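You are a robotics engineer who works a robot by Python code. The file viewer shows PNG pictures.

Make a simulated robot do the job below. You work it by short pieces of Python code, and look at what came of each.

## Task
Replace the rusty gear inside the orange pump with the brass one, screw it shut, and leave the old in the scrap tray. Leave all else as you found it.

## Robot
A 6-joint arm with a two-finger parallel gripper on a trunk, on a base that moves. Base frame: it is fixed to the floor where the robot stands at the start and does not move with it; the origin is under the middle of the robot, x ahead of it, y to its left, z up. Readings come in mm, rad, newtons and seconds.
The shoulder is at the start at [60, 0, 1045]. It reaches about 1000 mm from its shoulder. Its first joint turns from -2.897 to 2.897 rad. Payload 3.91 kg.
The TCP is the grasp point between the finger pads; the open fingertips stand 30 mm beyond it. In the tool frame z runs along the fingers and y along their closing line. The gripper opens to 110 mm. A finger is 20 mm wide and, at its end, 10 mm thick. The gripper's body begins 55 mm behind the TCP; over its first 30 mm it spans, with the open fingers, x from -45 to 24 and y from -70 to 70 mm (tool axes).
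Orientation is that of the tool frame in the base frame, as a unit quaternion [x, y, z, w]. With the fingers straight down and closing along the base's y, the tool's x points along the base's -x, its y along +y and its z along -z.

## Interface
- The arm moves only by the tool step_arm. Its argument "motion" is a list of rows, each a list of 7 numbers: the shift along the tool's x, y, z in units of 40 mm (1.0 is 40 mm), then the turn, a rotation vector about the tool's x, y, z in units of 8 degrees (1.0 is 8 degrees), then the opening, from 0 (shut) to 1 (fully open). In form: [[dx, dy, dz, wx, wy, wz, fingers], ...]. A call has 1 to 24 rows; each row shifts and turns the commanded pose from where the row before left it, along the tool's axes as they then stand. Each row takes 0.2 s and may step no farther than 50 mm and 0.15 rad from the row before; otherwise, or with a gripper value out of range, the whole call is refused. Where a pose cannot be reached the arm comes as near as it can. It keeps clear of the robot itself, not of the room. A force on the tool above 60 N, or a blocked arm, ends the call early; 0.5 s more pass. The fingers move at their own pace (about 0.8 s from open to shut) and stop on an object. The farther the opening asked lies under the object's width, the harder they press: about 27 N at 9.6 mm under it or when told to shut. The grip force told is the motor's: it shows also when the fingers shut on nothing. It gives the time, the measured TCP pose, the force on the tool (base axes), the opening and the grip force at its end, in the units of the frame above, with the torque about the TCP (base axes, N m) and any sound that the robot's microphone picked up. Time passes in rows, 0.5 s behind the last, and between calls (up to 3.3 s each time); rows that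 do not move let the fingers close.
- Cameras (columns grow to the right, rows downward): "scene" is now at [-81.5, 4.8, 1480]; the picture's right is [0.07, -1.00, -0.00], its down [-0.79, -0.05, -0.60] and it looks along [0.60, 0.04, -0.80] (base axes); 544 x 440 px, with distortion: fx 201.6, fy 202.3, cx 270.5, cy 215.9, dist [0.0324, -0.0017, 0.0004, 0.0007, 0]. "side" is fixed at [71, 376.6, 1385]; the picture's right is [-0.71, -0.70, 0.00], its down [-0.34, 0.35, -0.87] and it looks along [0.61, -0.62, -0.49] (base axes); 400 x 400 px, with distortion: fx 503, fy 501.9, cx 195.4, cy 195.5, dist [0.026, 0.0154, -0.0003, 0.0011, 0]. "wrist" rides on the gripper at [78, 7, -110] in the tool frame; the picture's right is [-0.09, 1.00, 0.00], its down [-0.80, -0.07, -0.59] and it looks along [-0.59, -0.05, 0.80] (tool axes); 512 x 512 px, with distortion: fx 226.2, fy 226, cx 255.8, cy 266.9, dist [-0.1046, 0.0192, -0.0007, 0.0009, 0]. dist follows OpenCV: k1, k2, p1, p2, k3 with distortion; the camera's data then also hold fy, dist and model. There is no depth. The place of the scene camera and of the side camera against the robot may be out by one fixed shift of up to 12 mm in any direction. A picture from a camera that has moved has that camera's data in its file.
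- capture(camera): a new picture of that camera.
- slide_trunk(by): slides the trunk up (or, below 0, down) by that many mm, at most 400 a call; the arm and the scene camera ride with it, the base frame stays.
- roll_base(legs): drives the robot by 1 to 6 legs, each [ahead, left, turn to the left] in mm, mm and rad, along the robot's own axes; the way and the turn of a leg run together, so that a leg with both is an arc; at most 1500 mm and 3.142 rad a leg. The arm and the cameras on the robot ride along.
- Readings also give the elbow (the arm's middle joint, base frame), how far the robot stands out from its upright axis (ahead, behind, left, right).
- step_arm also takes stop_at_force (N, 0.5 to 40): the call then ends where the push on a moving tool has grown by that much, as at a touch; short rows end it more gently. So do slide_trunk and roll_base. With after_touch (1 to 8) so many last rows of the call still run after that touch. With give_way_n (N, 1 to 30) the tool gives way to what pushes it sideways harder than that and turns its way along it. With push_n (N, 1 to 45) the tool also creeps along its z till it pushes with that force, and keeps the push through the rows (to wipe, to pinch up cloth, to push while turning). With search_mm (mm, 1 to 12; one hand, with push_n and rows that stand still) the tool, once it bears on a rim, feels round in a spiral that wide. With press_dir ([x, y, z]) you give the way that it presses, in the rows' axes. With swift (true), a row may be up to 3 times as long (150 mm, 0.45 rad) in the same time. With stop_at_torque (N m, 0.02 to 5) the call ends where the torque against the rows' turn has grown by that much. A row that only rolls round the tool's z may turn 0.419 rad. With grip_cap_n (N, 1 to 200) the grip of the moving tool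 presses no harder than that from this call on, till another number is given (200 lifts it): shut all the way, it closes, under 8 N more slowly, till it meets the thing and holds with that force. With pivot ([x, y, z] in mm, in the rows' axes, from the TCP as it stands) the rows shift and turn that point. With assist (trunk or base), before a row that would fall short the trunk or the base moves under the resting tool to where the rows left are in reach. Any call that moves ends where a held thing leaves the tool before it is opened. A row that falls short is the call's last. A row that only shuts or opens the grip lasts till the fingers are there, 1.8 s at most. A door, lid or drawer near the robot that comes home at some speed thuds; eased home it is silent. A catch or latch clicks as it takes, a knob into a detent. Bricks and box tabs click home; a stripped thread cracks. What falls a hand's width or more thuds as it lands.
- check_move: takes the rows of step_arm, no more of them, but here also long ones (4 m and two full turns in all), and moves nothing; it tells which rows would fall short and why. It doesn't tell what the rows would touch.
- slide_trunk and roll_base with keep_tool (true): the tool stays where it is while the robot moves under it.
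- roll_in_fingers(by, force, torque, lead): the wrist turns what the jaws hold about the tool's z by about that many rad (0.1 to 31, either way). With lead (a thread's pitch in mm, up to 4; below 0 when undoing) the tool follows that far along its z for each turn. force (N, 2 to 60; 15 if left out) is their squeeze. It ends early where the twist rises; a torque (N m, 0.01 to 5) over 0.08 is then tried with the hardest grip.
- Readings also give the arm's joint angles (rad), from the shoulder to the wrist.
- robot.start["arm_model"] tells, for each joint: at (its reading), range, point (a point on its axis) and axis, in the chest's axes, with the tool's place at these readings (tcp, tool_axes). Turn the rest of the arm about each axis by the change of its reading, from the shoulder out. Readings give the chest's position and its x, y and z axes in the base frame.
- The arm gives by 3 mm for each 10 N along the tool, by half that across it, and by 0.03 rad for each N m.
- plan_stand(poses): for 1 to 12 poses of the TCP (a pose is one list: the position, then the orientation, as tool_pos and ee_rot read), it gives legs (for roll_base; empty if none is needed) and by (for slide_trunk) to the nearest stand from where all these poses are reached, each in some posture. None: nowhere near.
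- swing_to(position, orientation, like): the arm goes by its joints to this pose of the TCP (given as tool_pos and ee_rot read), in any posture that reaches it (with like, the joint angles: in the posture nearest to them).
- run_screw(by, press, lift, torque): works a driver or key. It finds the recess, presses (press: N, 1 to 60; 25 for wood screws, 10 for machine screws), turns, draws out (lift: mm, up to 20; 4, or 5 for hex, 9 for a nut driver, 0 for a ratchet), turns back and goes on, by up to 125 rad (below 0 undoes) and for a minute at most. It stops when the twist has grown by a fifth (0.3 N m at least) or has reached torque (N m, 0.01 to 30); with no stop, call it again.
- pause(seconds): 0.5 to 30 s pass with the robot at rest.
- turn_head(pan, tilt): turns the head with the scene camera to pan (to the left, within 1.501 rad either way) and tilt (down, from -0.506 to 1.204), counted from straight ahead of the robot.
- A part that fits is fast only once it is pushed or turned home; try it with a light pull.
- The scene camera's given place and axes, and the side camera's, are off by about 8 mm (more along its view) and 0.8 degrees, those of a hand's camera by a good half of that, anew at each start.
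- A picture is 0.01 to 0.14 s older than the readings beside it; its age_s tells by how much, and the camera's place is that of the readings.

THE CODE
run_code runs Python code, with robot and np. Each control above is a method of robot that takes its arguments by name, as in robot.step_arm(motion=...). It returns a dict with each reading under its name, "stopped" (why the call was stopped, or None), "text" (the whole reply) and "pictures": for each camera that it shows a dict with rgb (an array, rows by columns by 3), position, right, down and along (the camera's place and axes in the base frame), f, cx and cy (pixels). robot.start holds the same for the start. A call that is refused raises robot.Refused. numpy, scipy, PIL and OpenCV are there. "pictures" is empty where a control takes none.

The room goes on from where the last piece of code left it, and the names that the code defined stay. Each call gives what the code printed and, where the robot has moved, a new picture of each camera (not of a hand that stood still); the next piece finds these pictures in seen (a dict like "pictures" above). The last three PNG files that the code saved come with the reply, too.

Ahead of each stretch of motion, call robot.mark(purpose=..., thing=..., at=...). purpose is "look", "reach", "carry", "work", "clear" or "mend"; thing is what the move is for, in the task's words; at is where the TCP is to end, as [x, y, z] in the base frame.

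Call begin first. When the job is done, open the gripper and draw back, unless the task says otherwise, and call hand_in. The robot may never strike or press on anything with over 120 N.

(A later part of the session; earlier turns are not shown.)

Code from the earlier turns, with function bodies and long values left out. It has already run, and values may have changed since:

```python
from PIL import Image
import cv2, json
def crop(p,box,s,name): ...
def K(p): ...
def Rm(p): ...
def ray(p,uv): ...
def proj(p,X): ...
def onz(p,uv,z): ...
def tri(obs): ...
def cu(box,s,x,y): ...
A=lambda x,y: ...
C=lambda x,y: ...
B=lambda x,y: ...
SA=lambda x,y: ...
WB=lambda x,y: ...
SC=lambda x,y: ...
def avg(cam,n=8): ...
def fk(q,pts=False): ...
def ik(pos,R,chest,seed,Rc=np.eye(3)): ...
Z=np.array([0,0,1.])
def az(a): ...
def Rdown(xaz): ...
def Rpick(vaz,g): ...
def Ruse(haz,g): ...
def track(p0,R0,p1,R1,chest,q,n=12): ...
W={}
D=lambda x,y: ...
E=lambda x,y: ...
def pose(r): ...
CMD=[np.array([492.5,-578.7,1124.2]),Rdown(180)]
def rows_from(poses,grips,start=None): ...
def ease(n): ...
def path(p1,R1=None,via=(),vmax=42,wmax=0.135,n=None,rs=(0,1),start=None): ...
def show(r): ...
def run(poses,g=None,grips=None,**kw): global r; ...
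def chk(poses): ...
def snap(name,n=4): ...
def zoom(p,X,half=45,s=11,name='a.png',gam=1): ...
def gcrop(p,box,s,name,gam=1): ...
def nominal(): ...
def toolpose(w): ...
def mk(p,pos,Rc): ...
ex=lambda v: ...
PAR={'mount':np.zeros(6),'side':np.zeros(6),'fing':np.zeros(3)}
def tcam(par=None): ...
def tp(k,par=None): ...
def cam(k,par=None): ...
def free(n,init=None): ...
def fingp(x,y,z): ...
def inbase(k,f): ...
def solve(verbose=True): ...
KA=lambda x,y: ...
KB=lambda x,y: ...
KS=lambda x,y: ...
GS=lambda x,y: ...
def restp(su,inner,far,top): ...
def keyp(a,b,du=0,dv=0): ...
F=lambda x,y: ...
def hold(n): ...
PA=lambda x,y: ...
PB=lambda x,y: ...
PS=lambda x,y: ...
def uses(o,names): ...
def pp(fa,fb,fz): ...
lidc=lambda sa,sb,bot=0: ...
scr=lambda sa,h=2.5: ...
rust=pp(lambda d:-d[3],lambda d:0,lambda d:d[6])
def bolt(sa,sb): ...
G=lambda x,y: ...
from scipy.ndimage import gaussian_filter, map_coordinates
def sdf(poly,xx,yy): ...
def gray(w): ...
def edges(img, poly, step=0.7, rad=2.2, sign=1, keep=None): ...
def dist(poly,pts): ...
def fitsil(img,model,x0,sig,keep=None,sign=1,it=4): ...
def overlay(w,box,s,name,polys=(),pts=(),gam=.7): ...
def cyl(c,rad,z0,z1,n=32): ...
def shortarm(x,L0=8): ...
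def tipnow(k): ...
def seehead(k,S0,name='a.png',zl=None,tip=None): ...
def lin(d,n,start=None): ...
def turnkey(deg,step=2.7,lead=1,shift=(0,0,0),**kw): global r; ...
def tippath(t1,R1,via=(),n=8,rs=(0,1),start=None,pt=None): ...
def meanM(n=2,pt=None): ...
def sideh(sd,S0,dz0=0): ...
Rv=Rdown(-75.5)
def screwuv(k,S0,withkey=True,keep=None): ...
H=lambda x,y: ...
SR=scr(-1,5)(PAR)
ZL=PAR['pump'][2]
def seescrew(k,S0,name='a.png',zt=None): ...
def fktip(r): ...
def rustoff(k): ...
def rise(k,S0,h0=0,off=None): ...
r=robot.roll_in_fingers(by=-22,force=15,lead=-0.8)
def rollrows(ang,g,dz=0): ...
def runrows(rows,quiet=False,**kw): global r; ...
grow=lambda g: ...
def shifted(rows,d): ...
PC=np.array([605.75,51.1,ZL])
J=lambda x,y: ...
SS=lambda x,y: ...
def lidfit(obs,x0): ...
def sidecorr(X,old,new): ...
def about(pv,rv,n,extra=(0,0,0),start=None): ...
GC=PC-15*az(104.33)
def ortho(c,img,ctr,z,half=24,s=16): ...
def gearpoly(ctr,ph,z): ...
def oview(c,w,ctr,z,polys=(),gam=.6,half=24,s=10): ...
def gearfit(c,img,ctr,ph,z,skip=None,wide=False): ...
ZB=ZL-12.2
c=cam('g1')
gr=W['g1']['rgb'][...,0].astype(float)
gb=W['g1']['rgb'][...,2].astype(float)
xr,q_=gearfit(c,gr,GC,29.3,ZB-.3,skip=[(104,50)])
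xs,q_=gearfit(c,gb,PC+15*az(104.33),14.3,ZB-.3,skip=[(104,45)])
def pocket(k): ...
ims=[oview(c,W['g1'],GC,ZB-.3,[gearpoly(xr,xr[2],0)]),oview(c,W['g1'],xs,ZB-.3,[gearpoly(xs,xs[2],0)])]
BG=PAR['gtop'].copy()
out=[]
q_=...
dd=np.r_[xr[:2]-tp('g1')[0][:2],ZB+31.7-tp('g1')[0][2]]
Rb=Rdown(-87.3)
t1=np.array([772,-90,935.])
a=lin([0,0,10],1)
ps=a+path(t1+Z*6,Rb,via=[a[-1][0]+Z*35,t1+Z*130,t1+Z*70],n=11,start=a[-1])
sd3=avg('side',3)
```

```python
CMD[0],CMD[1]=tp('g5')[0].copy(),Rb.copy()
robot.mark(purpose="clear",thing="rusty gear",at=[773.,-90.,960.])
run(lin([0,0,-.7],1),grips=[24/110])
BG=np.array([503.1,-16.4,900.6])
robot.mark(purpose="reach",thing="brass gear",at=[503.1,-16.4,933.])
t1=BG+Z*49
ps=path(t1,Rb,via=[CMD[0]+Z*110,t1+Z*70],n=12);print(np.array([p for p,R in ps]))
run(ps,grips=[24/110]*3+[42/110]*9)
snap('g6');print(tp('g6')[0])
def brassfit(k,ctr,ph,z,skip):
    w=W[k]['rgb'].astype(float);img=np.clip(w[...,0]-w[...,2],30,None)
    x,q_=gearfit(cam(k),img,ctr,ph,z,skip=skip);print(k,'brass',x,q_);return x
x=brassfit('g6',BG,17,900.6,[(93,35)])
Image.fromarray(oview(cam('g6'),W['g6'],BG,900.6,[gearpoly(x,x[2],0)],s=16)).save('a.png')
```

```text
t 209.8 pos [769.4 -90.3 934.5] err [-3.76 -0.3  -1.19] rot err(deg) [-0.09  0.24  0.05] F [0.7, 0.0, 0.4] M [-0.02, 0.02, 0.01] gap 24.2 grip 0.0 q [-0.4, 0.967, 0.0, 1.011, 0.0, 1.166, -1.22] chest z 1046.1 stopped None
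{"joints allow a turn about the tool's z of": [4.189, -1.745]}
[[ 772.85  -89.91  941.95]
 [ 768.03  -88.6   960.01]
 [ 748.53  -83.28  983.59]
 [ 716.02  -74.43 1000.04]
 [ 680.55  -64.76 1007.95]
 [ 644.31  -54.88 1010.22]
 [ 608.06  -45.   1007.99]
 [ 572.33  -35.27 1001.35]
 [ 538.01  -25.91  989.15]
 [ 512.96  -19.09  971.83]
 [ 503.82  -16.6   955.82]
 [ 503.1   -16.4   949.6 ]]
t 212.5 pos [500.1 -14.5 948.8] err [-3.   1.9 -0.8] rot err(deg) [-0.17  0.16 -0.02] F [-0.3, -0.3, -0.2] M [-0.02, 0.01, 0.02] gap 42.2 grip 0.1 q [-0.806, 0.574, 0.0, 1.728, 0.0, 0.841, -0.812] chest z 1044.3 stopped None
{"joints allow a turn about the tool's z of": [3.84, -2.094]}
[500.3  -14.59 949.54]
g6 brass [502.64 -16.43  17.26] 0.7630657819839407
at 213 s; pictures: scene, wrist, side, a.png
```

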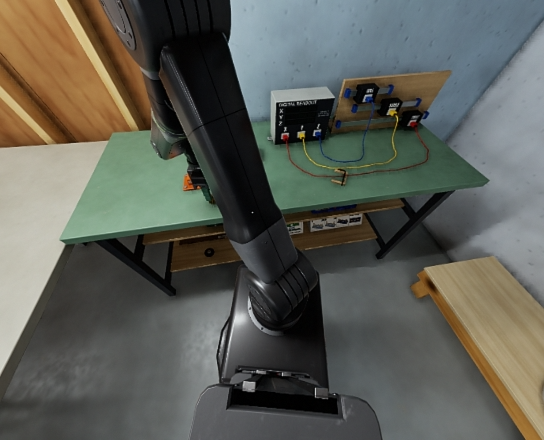

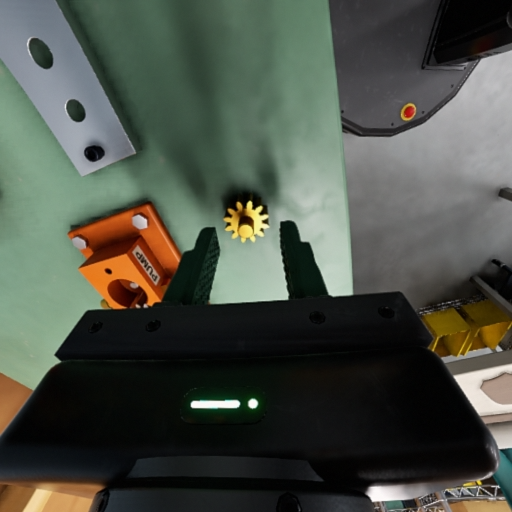

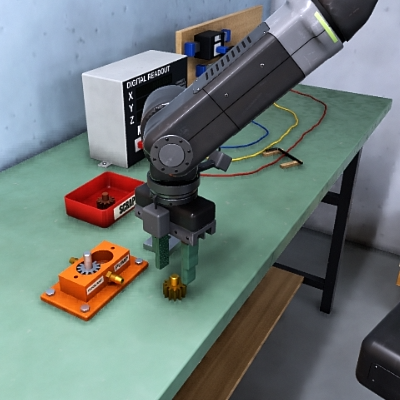

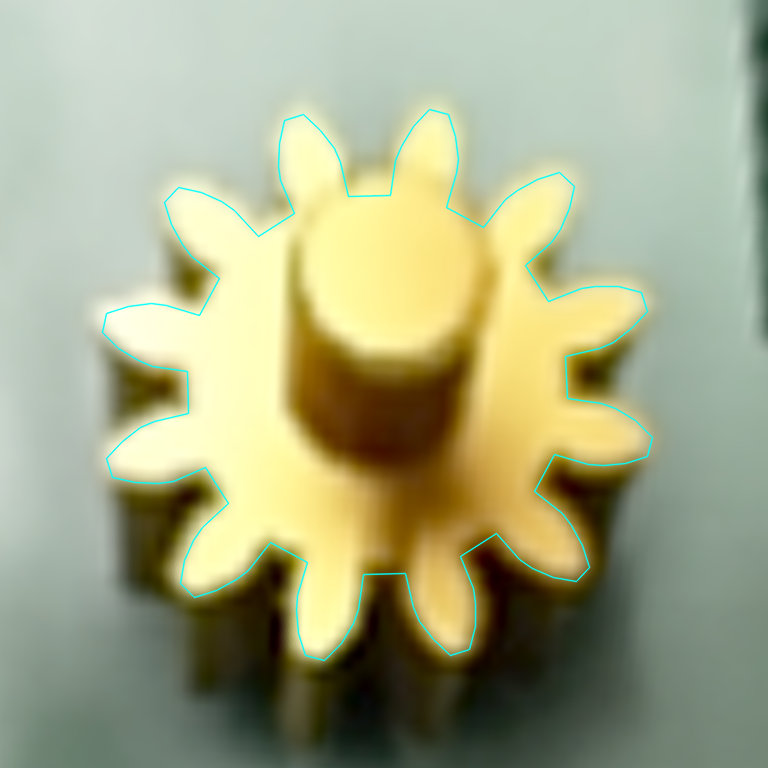

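```python
CMD[0]=tp('g6')[0].copy()
t1=np.r_[x[:2],932.7]
run(path(t1,via=[t1+Z*10],n=4),38/110)
snap('g7');x=brassfit('g7',BG,17,900.6,[(93,35),(3,25),(183,25)]);dd=np.r_[x[:2]-(tp('g7')[0]+tp('g7')[1]@[0,0,30])[:2],0];print(tp('g7')[0],dd)
ims=[oview(cam('g7'),W['g7'],BG,900.6,[gearpoly(x,x[2],0)])]
if np.linalg.norm(dd)>.6 and np.linalg.norm(dd)<3:
    a=lin(dd,1);run(a+a,grips=[20/110,0])
else: run(hold(1),0)
snap('g8');print(tp('g8')[0])
x8=brassfit('g8',x,17,900.6,[(93,125)])
ims.append(oview(cam('g8'),W['g8'],BG,900.6,[gearpoly(x8,x8[2],0)]));Image.fromarray(np.concatenate(ims,1)).save('a.png')
```

```text
t 213.9 pos [503.1 -17.6 931.8] err [ 0.46 -1.17 -0.9 ] rot err(deg) [-0.25  0.24  0.05] F [-0.3, 0.0, 0.4] M [0.01, -0.04, -0.01] gap 38.5 grip 0.0 q [-0.798, 0.611, 0.0, 1.737, 0.0, 0.799, -0.822] chest z 1044.3 stopped None
{"joints allow a turn about the tool's z of": [3.84, -2.094]}
g7 brass [502.73 -17.01  17.05] 0.8377626561852751
[503.6  -17.76 932.69] [-0.82  0.87  0.  ]
t 215.0 pos [503.1 -16.5 931.1] err [ 1.28 -0.94 -1.6 ] rot err(deg) [-0.23 -0.41  0.14] F [-1.1, 0.5, 2.7] M [0.0, 0.01, -0.01] gap 11.0 grip 26.6 q [-0.803, 0.609, 0.0, 1.74, -0.009, 0.791, -0.812] chest z 1044.3 stopped None
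{"joints allow a turn about the tool's z of": [3.84, -2.094]}
[503.73 -16.64 932.03]
g8 brass [500.39 -19.    32.59] 0.417806321117762
at 215 s; pictures: scene, wrist, side, a.png
```

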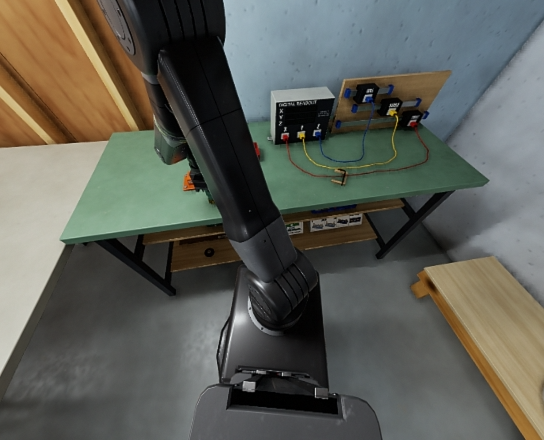

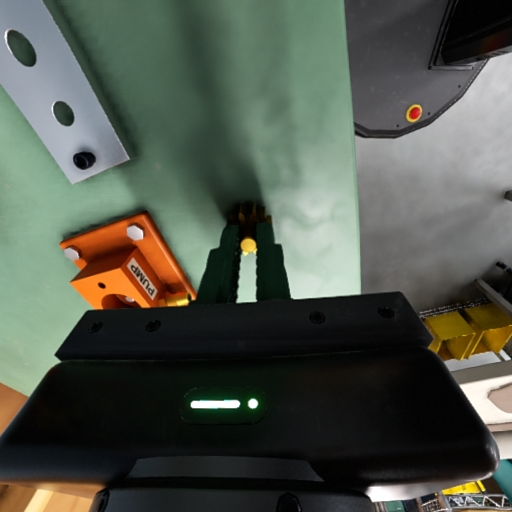

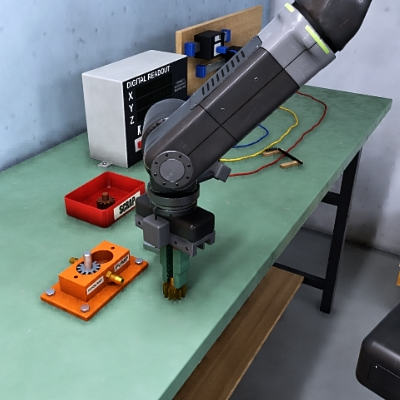

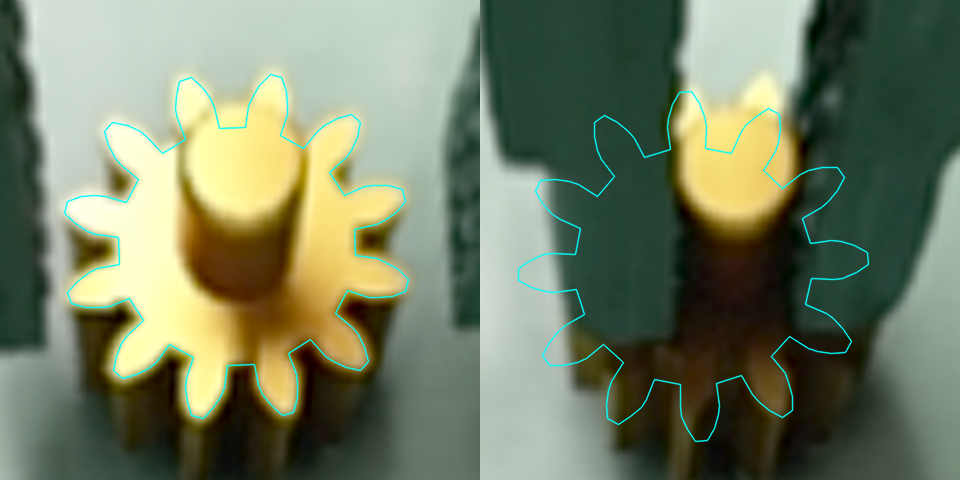

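```python
robot.mark(purpose="carry",thing="brass gear into the pump",at=[609.5,36.5,951.])
CMD[0]=tp('g8')[0].copy()
t1=np.array([609.5,36.4,977.])
ps=path(t1,Rv,via=[CMD[0]+Z*100,t1+Z*55],n=11,rs=(.1,.85));print(np.array([p for p,R in ps]))
run(ps,0)
snap('g9');print(tp('g9')[0])
im=np.concatenate([W[k]['rgb'][175:285,212:288] for k in ['g4','g9']],1);Image.fromarray((255*(im/255)**.5).astype(np.uint8)).resize((152*7,110*7),Image.BICUBIC).save('a.png')
sd4=avg('side',3);gcrop(sd4,(65,220,135,290),14,'c.png',.6)
gcrop(W['g8'],(215,195,285,265),14,'b.png',.5)
```

```text
[[ 503.79  -16.61  936.16]
 [ 504.77  -16.12  948.52]
 [ 509.44  -13.77  968.49]
 [ 519.61   -8.68  988.1 ]
 [ 534.78   -1.07 1003.1 ]
 [ 553.45    8.3  1011.87]
 [ 573.64   18.42 1013.61]
 [ 593.01   28.13 1007.21]
 [ 606.03   34.66  992.91]
 [ 609.29   36.3   981.13]
 [ 609.5    36.4   977.  ]]
t 217.7 pos [609.3  36.  974.5] err [-0.2 -0.4 -2.5] rot err(deg) [-0.14 -0.18 -0.28] F [-0.4, 0.4, -1.8] M [0.01, -0.03, 0.02] gap 11.0 grip 27.0 q [-0.728, 0.735, 0.0, 1.333, -0.005, 1.07, -1.089] chest z 1044.3 stopped None
{"joints allow a turn about the tool's z of": [4.014, -1.92]}
[610.09  36.07 974.45]
at 218 s; pictures: scene, wrist, side, a.png, c.png, b.png
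```

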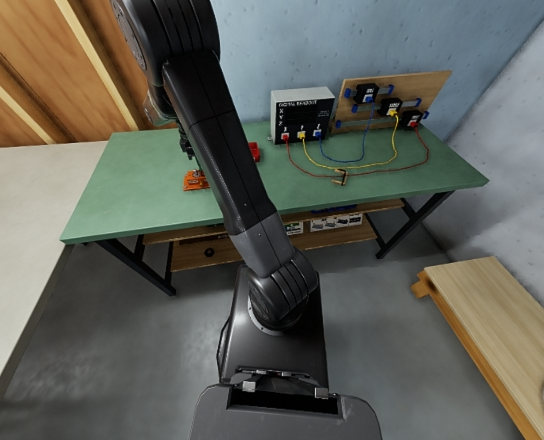

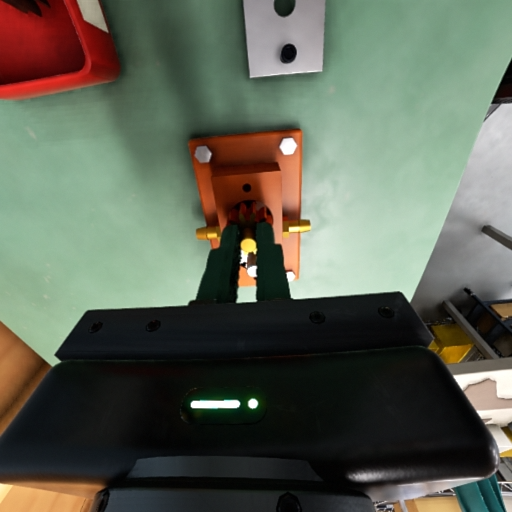

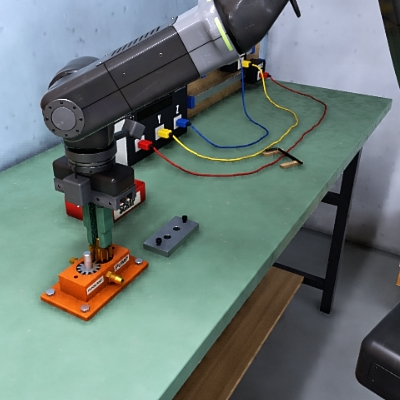

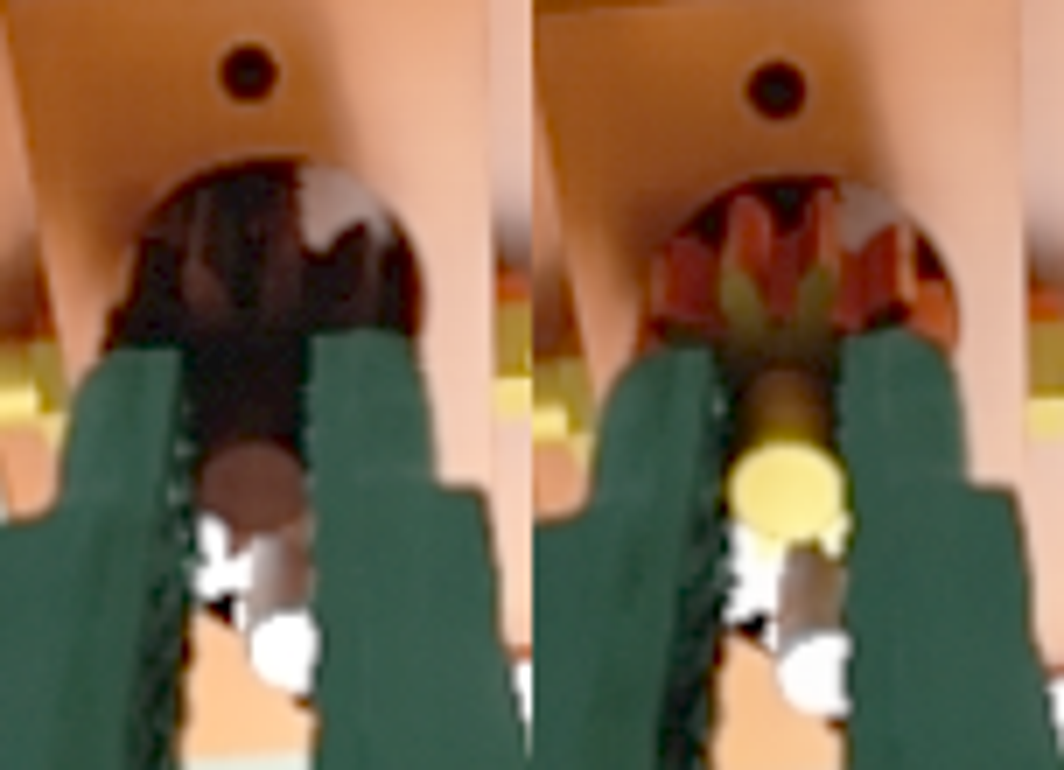

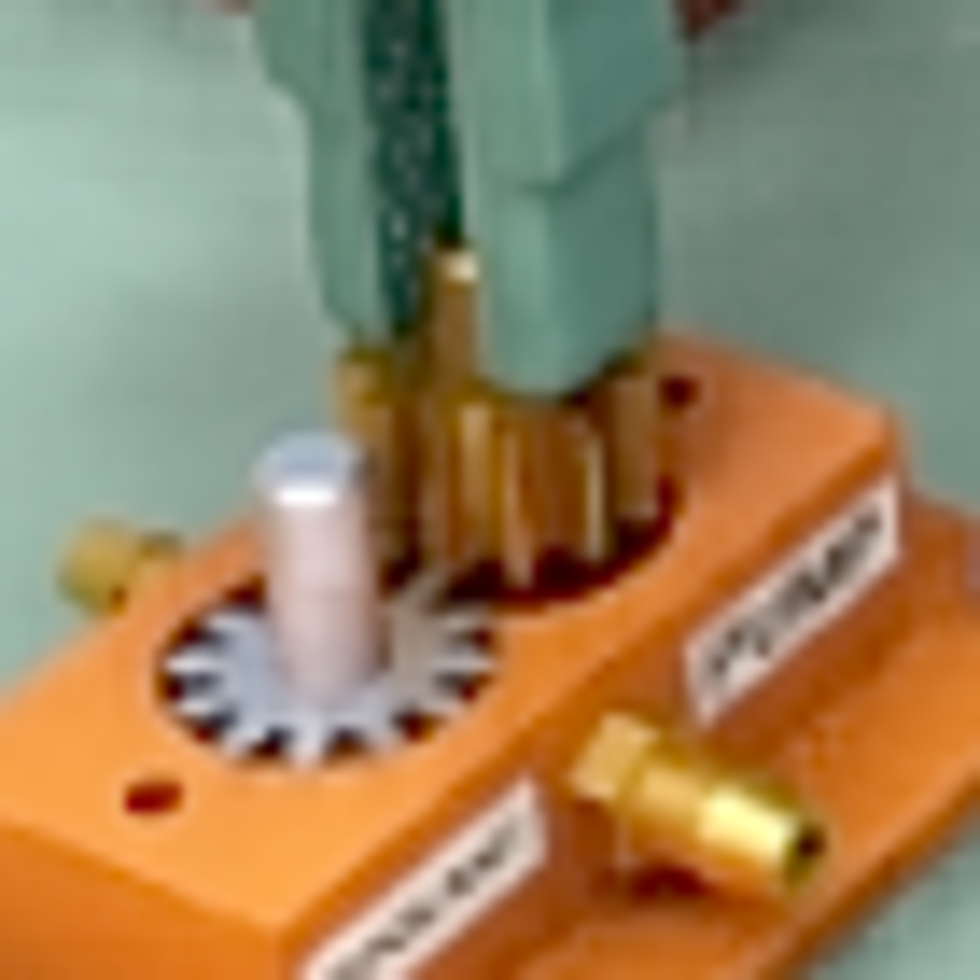

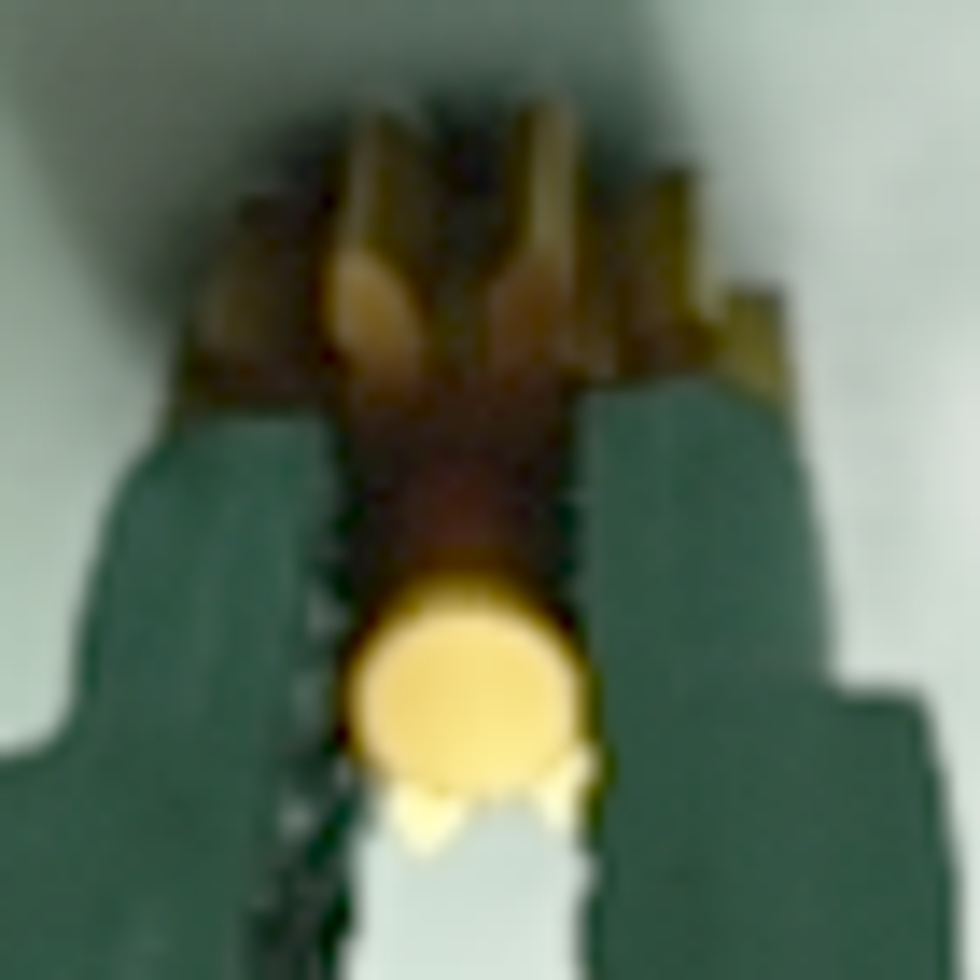

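```python
def holeoff(k):
    c=cam(k);gr=W[k]['rgb'][...,0].astype(float);p,R=tp(k)
    x,e,sd=fitsil(gr,lambda x:proj(c,cyl(x[:2],x[2],ZB-.01,ZB,32)),[*SR[:2],2.8],[3,3,2]);print(k,'hole',x,round(sd,2),'tcp',p,'hole-axis',x[:2]-(p+R@[0,0,50])[:2]);return x[:2]-(p+R@[0,0,50])[:2]
for k in ['g1','g2','g3','g4','g9']: holeoff(k)
def hubT(k,z):
    w=W[k]['rgb'].astype(float);g=w[...,0];tc=tcam();cc=proj(tc,[0,0,z])[0]
    x,e,sd=fitsil(g,lambda x:proj(tc,cyl(x[:2],x[2],z-.01,z,32)),[0,0,5.7],[3,3,.3],sign=-1);print(k,'hub in tool',x,sd,len(e))
hubT('g8',19.3);hubT('g9',19.3);hubT('g4',19.5)
for sd in [sd3,sd4]:
    print(gearfit(cam('side'),sd['rgb'][...,2].astype(float),PC+15*az(104.33),15,ZB-.3,skip=[(-35,45)]))
```

```text
g1 hole [616.04   9.28   2.95] 0.04 tcp [608.8   35.39 968.39] hole-axis [  7.16 -26.05]
g2 hole [614.88  10.69   3.01] 0.05 tcp [609.12  37.   951.95] hole-axis [  5.79 -26.18]
g3 hole [615.02  10.71   3.01] 0.04 tcp [608.82  37.   951.92] hole-axis [  6.26 -26.1 ]
g4 hole [616.18  10.24   2.98] 0.06 tcp [610.52  36.78 978.67] hole-axis [  5.71 -26.43]
g9 hole [616.17  10.12   3.  ] 0.06 tcp [610.09  36.07 974.45] hole-axis [  5.83 -25.87]
g8 hub in tool [-0.77 -0.12  5.29] 0.48845910226752115 63
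g9 hub in tool [-0.92 -0.13  5.38] 0.5075375443104795 61
g4 hub in tool [-1.45 -0.09  5.7 ] 0.5011459483950857 47
(array([602.04,  65.78,  15.49]), np.float64(0.7981498351751123))
(array([602.12,  65.9 ,  15.8 ]), np.float64(0.7849339271878527))
at 218 s; pictures: none, as the robot has not moved
```

```python
CMD[0]=tp('g9')[0].copy()
a=lin([-.8,-.1,-1],1);a+=lin([0,0,-5],5,a[-1]);a+=lin([0,0,-15],5,a[-1]);a+=lin([0,0,-4.5],4,a[-1])
run(a,0,stop_at_force=6)
snap('g10');holeoff('g10')
gcrop(W['g10'],(205,185,295,295),9,'b.png',.55)
sd4=avg('side',3);gcrop(sd4,(65,220,135,290),14,'c.png',.6)
```

```text
t 220.9 pos [609.3  36.6 952. ] err [0.01 0.63 3.05] rot err(deg) [-0.3  -0.2  -0.28] F [0.2, 0.5, 0.8] M [0.01, -0.01, 0.03] gap 11.0 grip 26.9 q [-0.73, 0.768, 0.0, 1.353, -0.007, 1.018, -1.087] chest z 1044.3 stopped None
{"joints allow a turn about the tool's z of": [4.014, -1.92]}
g10 hole [615.72  10.18   3.03] 0.05 tcp [608.99  36.23 952.69] hole-axis [  6.42 -25.89]
at 221 s; pictures: scene, wrist, side, b.png, c.png
```

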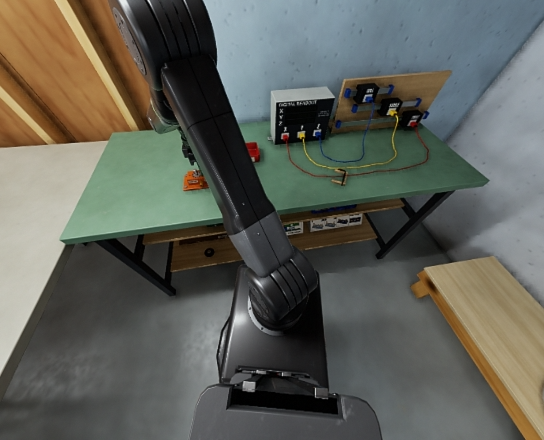

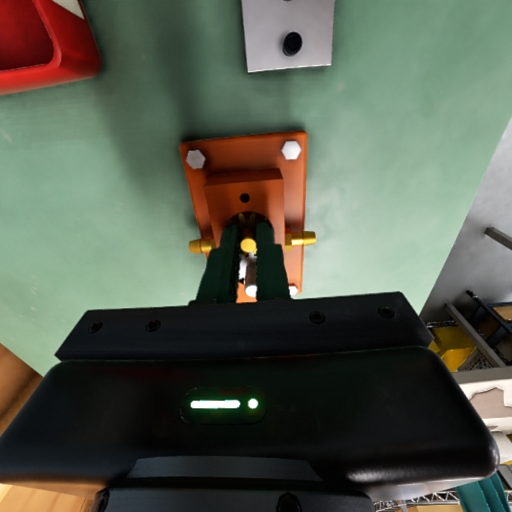

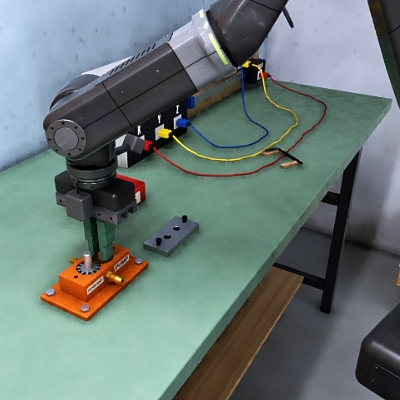

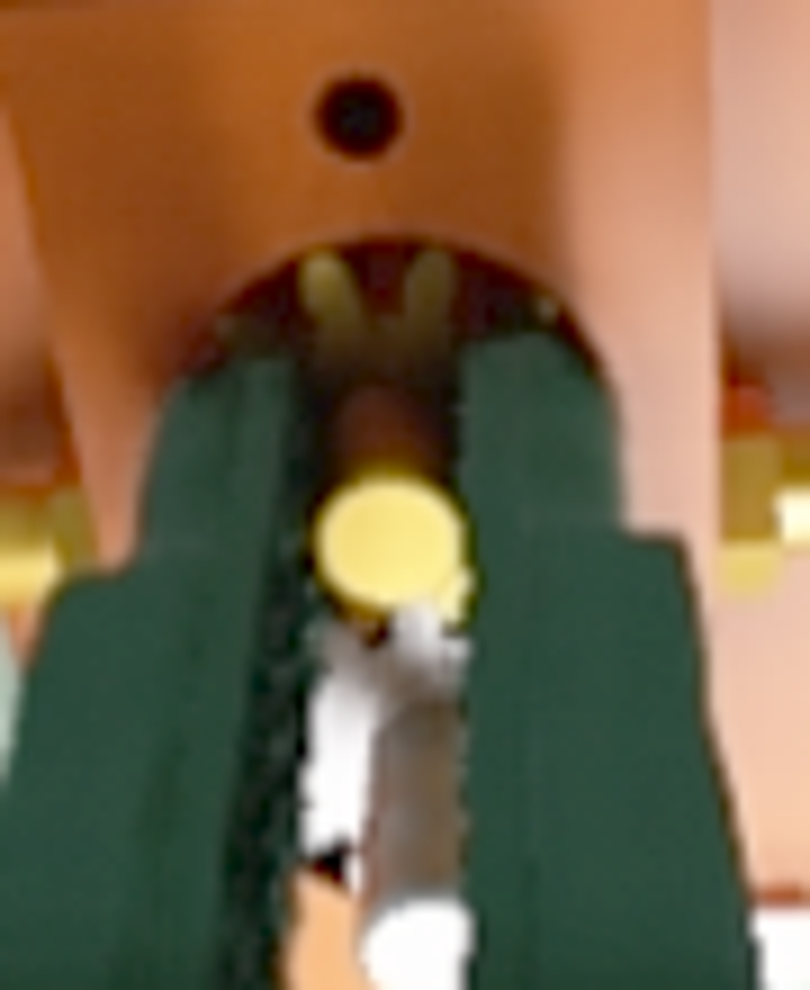

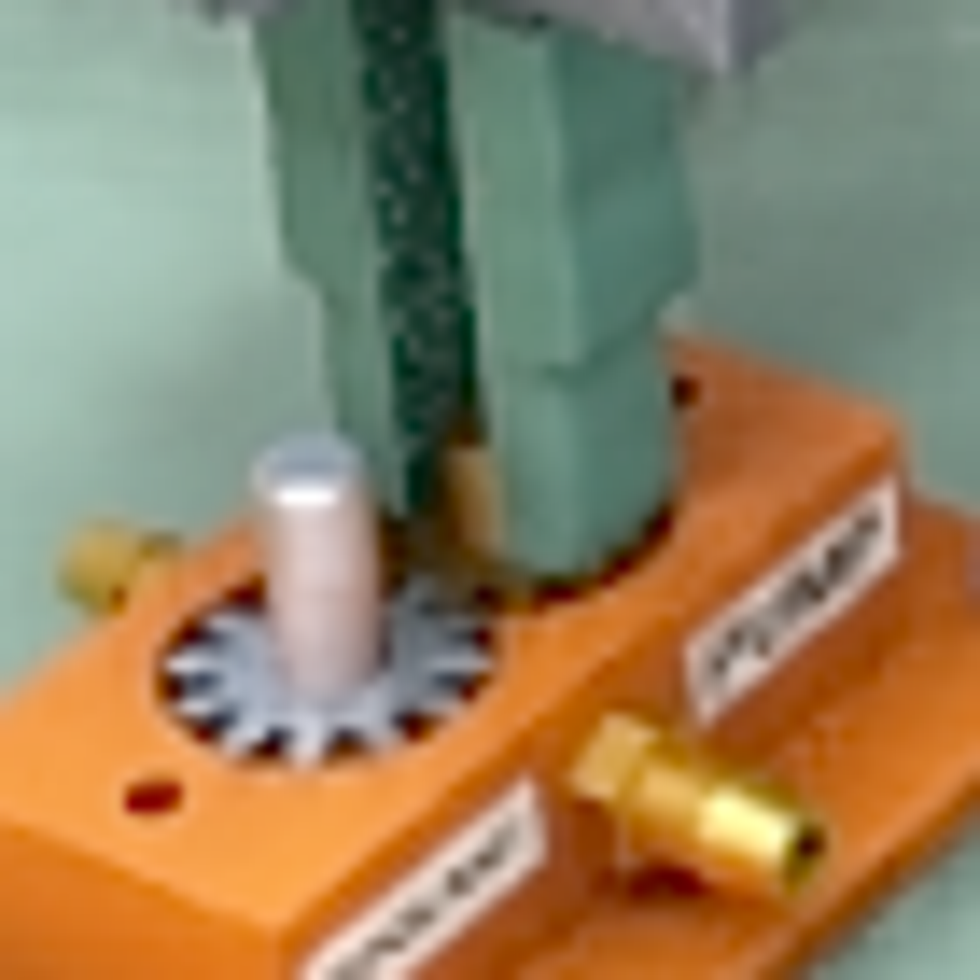

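```python
robot.mark(purpose="clear",thing="brass gear",at=[609.,36.,975.])
CMD[0]=tp('g10')[0]-Z*.7
run(hold(1),24/110)
robot.mark(purpose="reach",thing="pump lid",at=[613.5,-114.5,913.])
t1=np.array([613.5,-114.5,930])
ps=path(t1,Rv,via=[CMD[0]+Z*55,t1+Z*95],n=11);print(np.array([p for p,R in ps]))
run(ps,grips=[24/110]+[62/110]*10)
snap('m1');print(tp('m1')[0]);gcrop(W['m1'],(170,120,330,310),5,'a.png',.7)
sd4=avg('side',3);gcrop(sd4,(65,220,135,290),14,'c.png',.7)
def lidholes(c,w,ctr,z,a0,ch=None):
    g=gray(w);out=[]
    for s in (-1,1):
        X=np.array(ctr[:2])+s*15*az(a0)[:2]
        x,e,sd=fitsil(g,lambda x:proj(c,cyl(x[:2],x[2],z-.01,z,48)),[*X,6.6],[4,4,2],it=6);print(x,round(sd,2),len(e));out.append(x[:2])
    dv=out[1]-out[0];print('centre',(out[0]+out[1])/2,'az',np.degrees(np.arctan2(dv[1],dv[0])),'spacing',np.linalg.norm(dv));return (out[0]+out[1])/2,np.degrees(np.arctan2(dv[1],dv[0]))
lc,la=lidholes(cam('m1'),W['m1'],t1,892.9,104.3)
```

```text
t 221.7 pos [607.7  36.8 950.8] err [-1.29  0.57 -1.19] rot err(deg) [-0.39 -0.13 -0.28] F [0.1, -0.4, -0.5] M [0.03, 0.01, 0.01] gap 24.1 grip 0.0 q [-0.73, 0.77, 0.0, 1.353, -0.005, 1.018, -1.087] chest z 1044.2 stopped None
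{'mean force': [-0.11, -0.06, 1.06], "joints allow a turn about the tool's z of": [4.014, -1.92]}
[[ 609.     35.87  956.59]
 [ 609.15   30.73  969.34]
 [ 609.67   13.63  984.57]
 [ 610.37   -9.92  993.88]
 [ 611.12  -35.05  997.22]
 [ 611.88  -60.28  994.88]
 [ 612.59  -83.94  985.92]
 [ 613.15 -102.8   969.17]
 [ 613.44 -112.39  948.32]
 [ 613.5  -114.38  934.62]
 [ 613.5  -114.5   930.  ]]
t 224.4 pos [ 613.3 -115.1  929. ] err [-0.2 -0.6 -1. ] rot err(deg) [-0.16 -0.02 -0.28] F [0.5, -0.3, 0.2] M [0.0, -0.02, 0.03] gap 61.9 grip 0.1 q [-0.482, 0.693, 0.0, 1.587, -0.003, 0.862, -1.335] chest z 1044.3 stopped None
{"joints allow a turn about the tool's z of": [4.363, -1.571]}
[ 613.2  -114.47  929.62]
[ 618.01 -129.27    6.37] 0.06 81
[ 610.46 -100.18    6.22] 0.12 68
centre [ 614.24 -114.73] az 104.5496111817124 spacing 30.049725731547035
at 224 s; pictures: scene, wrist, side, a.png, c.png
```

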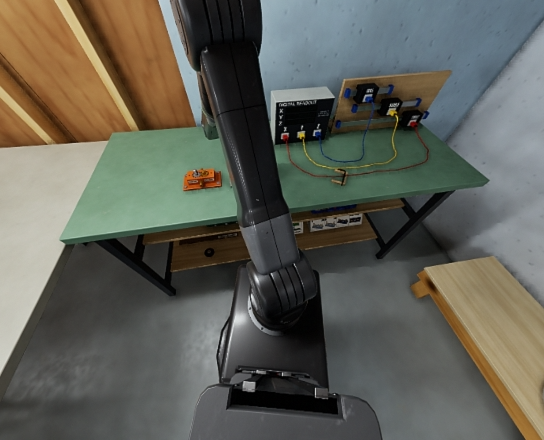

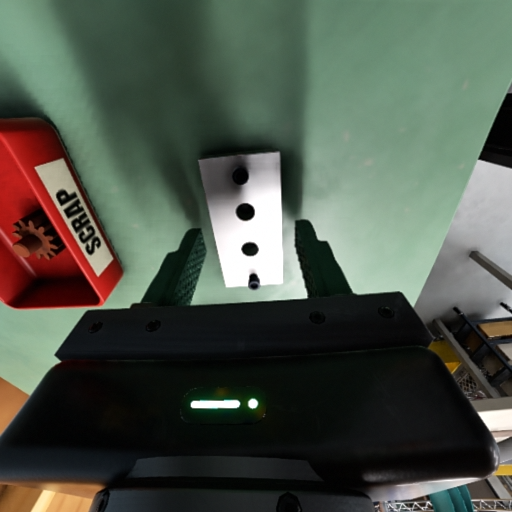

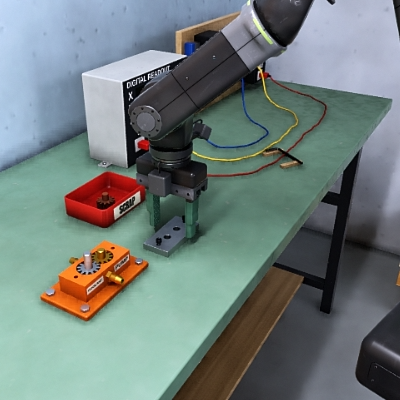

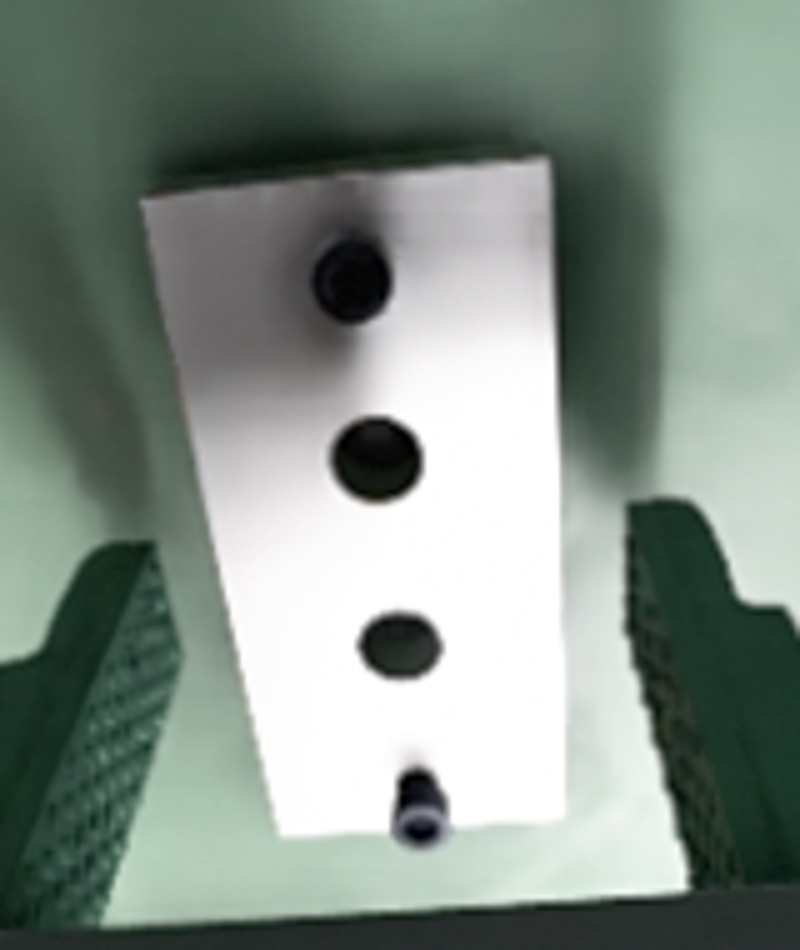

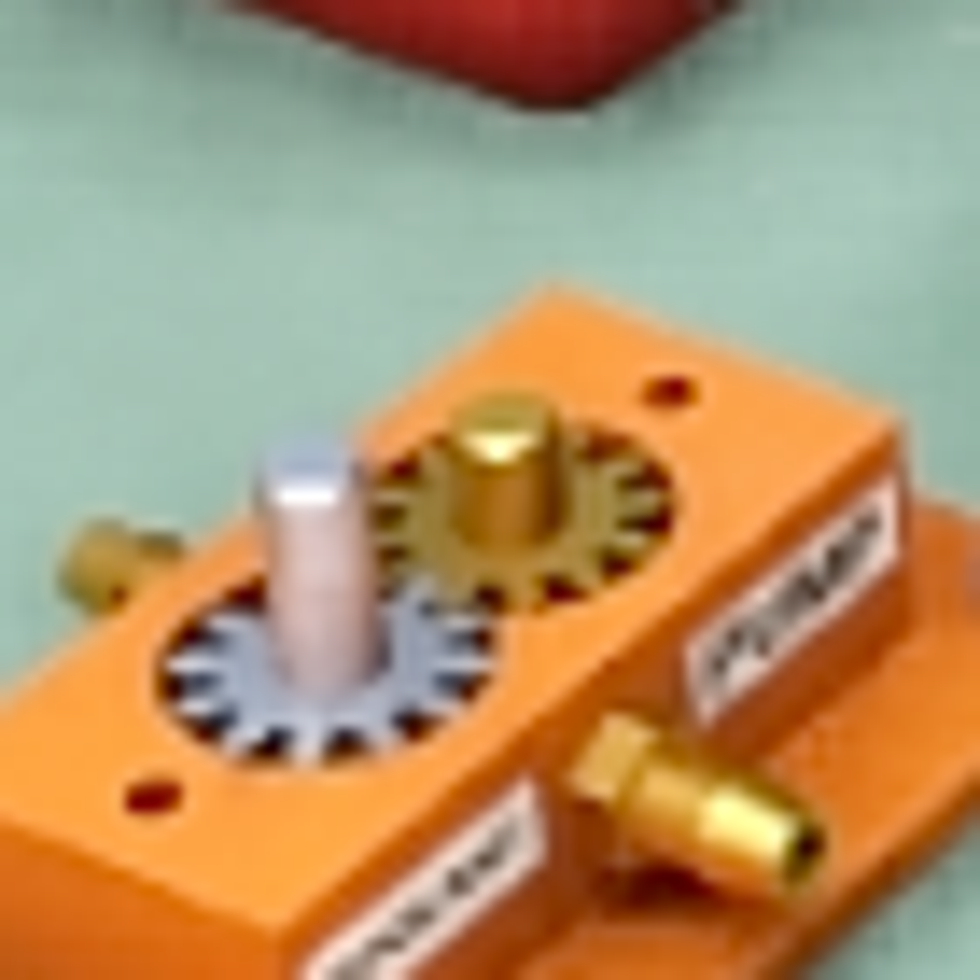

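```python
CMD[0]=tp('m1')[0].copy()
t1=np.r_[lc,913.0]
a=path(t1,via=[t1+Z*10],n=4)
run(a+[a[-1]],grips=[60/110]*4+[0])
snap('m2');print(tp('m2')[0]);lidholes(cam('m2'),W['m2'],t1,892.9,104.3)
if 48<r['finger_gap']<51:
    robot.mark(purpose="carry",thing="pump lid onto the pump",at=[605.8,51.1,952.3])
    CMD[0]=tp('m2')[0].copy()
    t1=np.array([605.7,51.1,984.])
    ps=path(t1,Rv,via=[CMD[0]+Z*135,t1+Z*70],n=12);print(np.array([p for p,R in ps]))
    run(ps+[ps[-1]],0)
    snap('m3');print(tp('m3')[0])
    gcrop(W['m3'],(170,100,330,310),5,'b.png',.7)
    sd4=avg('side',3);gcrop(sd4,(45,195,155,305),9,'c.png',.7)
```

```text
t 227.0 pos [ 615.3 -115.1  912.3] err [ 1.06 -0.37 -0.7 ] rot err(deg) [-0.25  0.05 -0.12] F [0.3, 0.5, -0.1] M [-0.07, 0.05, 0.02] gap 49.9 grip 26.8 q [-0.48, 0.726, 0.0, 1.592, -0.003, 0.824, -1.339] chest z 1044.3 stopped None
{"joints allow a turn about the tool's z of": [4.363, -1.571]}
[ 614.69 -115.02  912.74]
[ 618.07 -128.77    6.41] 0.14 88
[610.59 -99.7    6.25] 0.09 73
centre [ 614.33 -114.23] az 104.43666867664041 spacing 30.01472813989656
[[ 614.69 -114.95  917.53]
 [ 614.63 -113.84  931.84]
 [ 614.34 -108.65  955.17]
 [ 613.68  -96.28  980.99]
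 [ 612.65  -77.36 1002.45]
 [ 611.35  -53.28 1017.89]
 [ 609.87  -25.99 1026.46]
 [ 608.33    2.58 1027.44]
 [ 606.85   29.79 1018.99]
 [ 605.94   46.59 1002.4 ]
 [ 605.71   50.83  988.78]
 [ 605.7    51.1   984.  ]]
t 229.8 pos [603.   52.2 983.7] err [-2.7  1.1 -0.3] rot err(deg) [-0.16 -0.02 -0.28] F [0.0, -0.3, -1.6] M [0.02, 0.02, 0.04] gap 49.9 grip 27.4 q [-0.754, 0.731, 0.0, 1.309, -0.002, 1.1, -1.065] chest z 1044.3 stopped None
{"joints allow a turn about the tool's z of": [4.014, -1.92]}
[603.63  51.5  984.16]
at 230 s; pictures: scene, wrist, side, b.png, c.png
```

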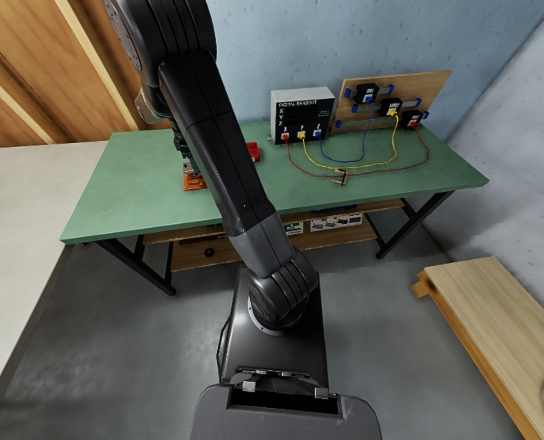

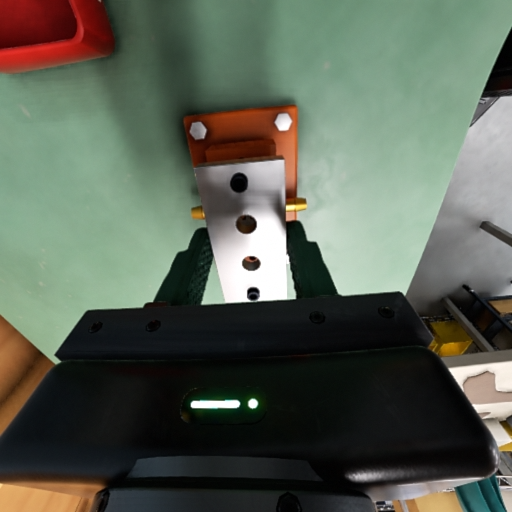

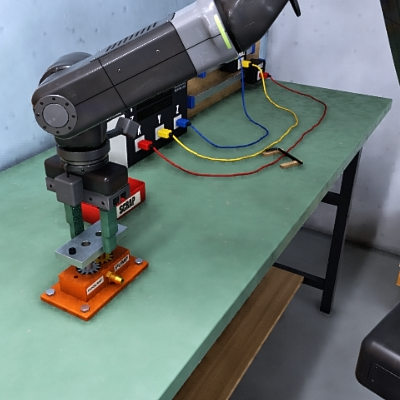

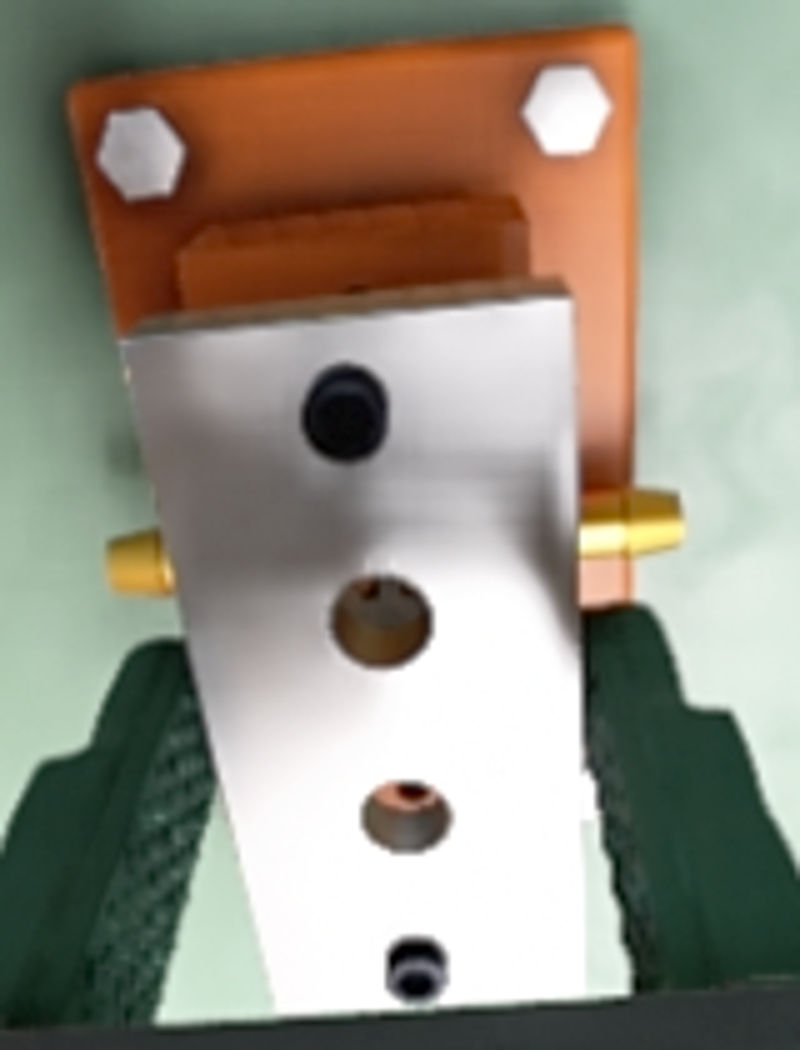

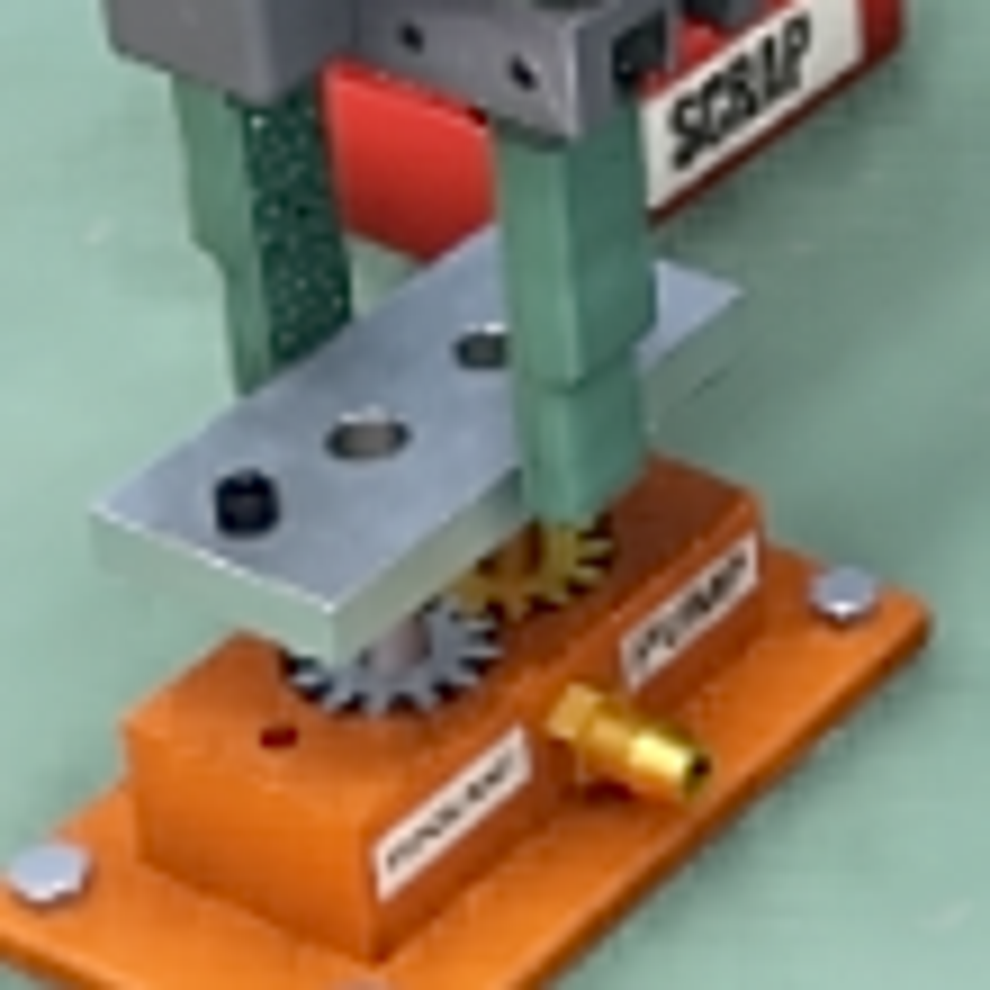

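```python
def boltoff(k):
    c=cam(k);g=W[k]['rgb'][...,2].astype(float);out=[]
    for sb in (-1,1):
        X=bolt(-1,sb)(PAR);o=ortho(c,g.astype(np.float32),X,X[2],9,10);t=(np.arange(180)+.5)/10-9;xx,yy=np.meshgrid(t,-t);rr=np.hypot(xx,yy)
        hi=np.median(o[rr<2]);lo=np.percentile(o[rr<8],15);from scipy.ndimage import label
        m=o>(hi+lo)/2;lb,_=label(m);m=lb==lb[90,90];out.append([xx[m].mean(),yy[m].mean(),np.sqrt(m.sum()/100/np.pi)])
    out=np.array(out);print(k,'bolts',out.ravel());return out[:,:2].mean(0)
def lidrel(k,z=None):
    p,R=tp(k);z=p[2]-19.9 if z is None else z
    b=boltoff(k);lc,la=lidholes(cam(k),W[k],p,z,104.3);print('  lid centre - bolts',lc-b);return lc-b
for k in ['l1','s6','s9','s1']:
    b=boltoff(k);print('   hole R ->centre',rust(PAR)[:2]+rustoff(k)[0]-b+15*az(104.33)[:2])
for k in ['g1','g3','g4','g9','g10']:
    b=boltoff(k);h=holeoff(k)+(tp(k)[0]+tp(k)[1]@[0,0,50])[:2];print('   screw hole ->centre',h-b+42.15*az(104.33)[:2])
lr=lidrel('m3')
```

```text
l1 bolts [ 0.01 -0.24  6.41 -0.35 -0.13  6.06]
   hole R ->centre [605.75  50.79]
s6 bolts [-0.92  0.11  6.37 -1.2   0.5   6.11]
   hole R ->centre [605.78  50.9 ]
s9 bolts [ 0.28 -0.88  6.38 -0.26 -0.45  6.01]
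   hole R ->centre [605.58  51.05]
s1 bolts [ 0.    0.36  6.11 -0.3   0.41  6.23]
   hole R ->centre [605.87  50.33]
g1 bolts [-0.19 -1.15  6.39 -0.38 -0.77  6.09]
g1 hole [616.04   9.28   2.95] 0.04 tcp [608.8   35.39 968.39] hole-axis [  7.16 -26.05]
   screw hole ->centre [605.89  51.08]
g3 bolts [-1.07  0.26  6.39 -1.53  0.6   6.1 ]
g3 hole [615.02  10.71   3.01] 0.04 tcp [608.82  37.   951.92] hole-axis [  6.26 -26.1 ]
   screw hole ->centre [605.88  51.12]
g4 bolts [-0.29 -0.2   6.34 -0.24  0.21  6.15]
g4 hole [616.18  10.24   2.98] 0.06 tcp [610.52  36.78 978.67] hole-axis [  5.71 -26.43]
   screw hole ->centre [606.01  51.08]
g9 bolts [-0.32 -0.13  6.36 -0.12  0.27  6.08]
g9 hole [616.17  10.12   3.  ] 0.06 tcp [610.09  36.07 974.45] hole-axis [  5.83 -25.87]
   screw hole ->centre [605.96  50.89]
g10 bolts [-0.23 -0.31  6.39 -0.63 -0.03  6.07]
g10 hole [615.72  10.18   3.03] 0.05 tcp [608.99  36.23 952.69] hole-axis [  6.42 -25.89]
   screw hole ->centre [605.72  51.19]
m3 bolts [-0.58 -0.09  6.4  -0.78  0.42  6.09]
[607.02  37.73   6.49] 0.09 89
[599.58  66.92   6.33] 0.09 74
centre [603.3   52.33] az 104.29445124667826 spacing 30.118572500771084
  lid centre - bolts [603.98  52.16]
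at 230 s; pictures: none, as the robot has not moved
```

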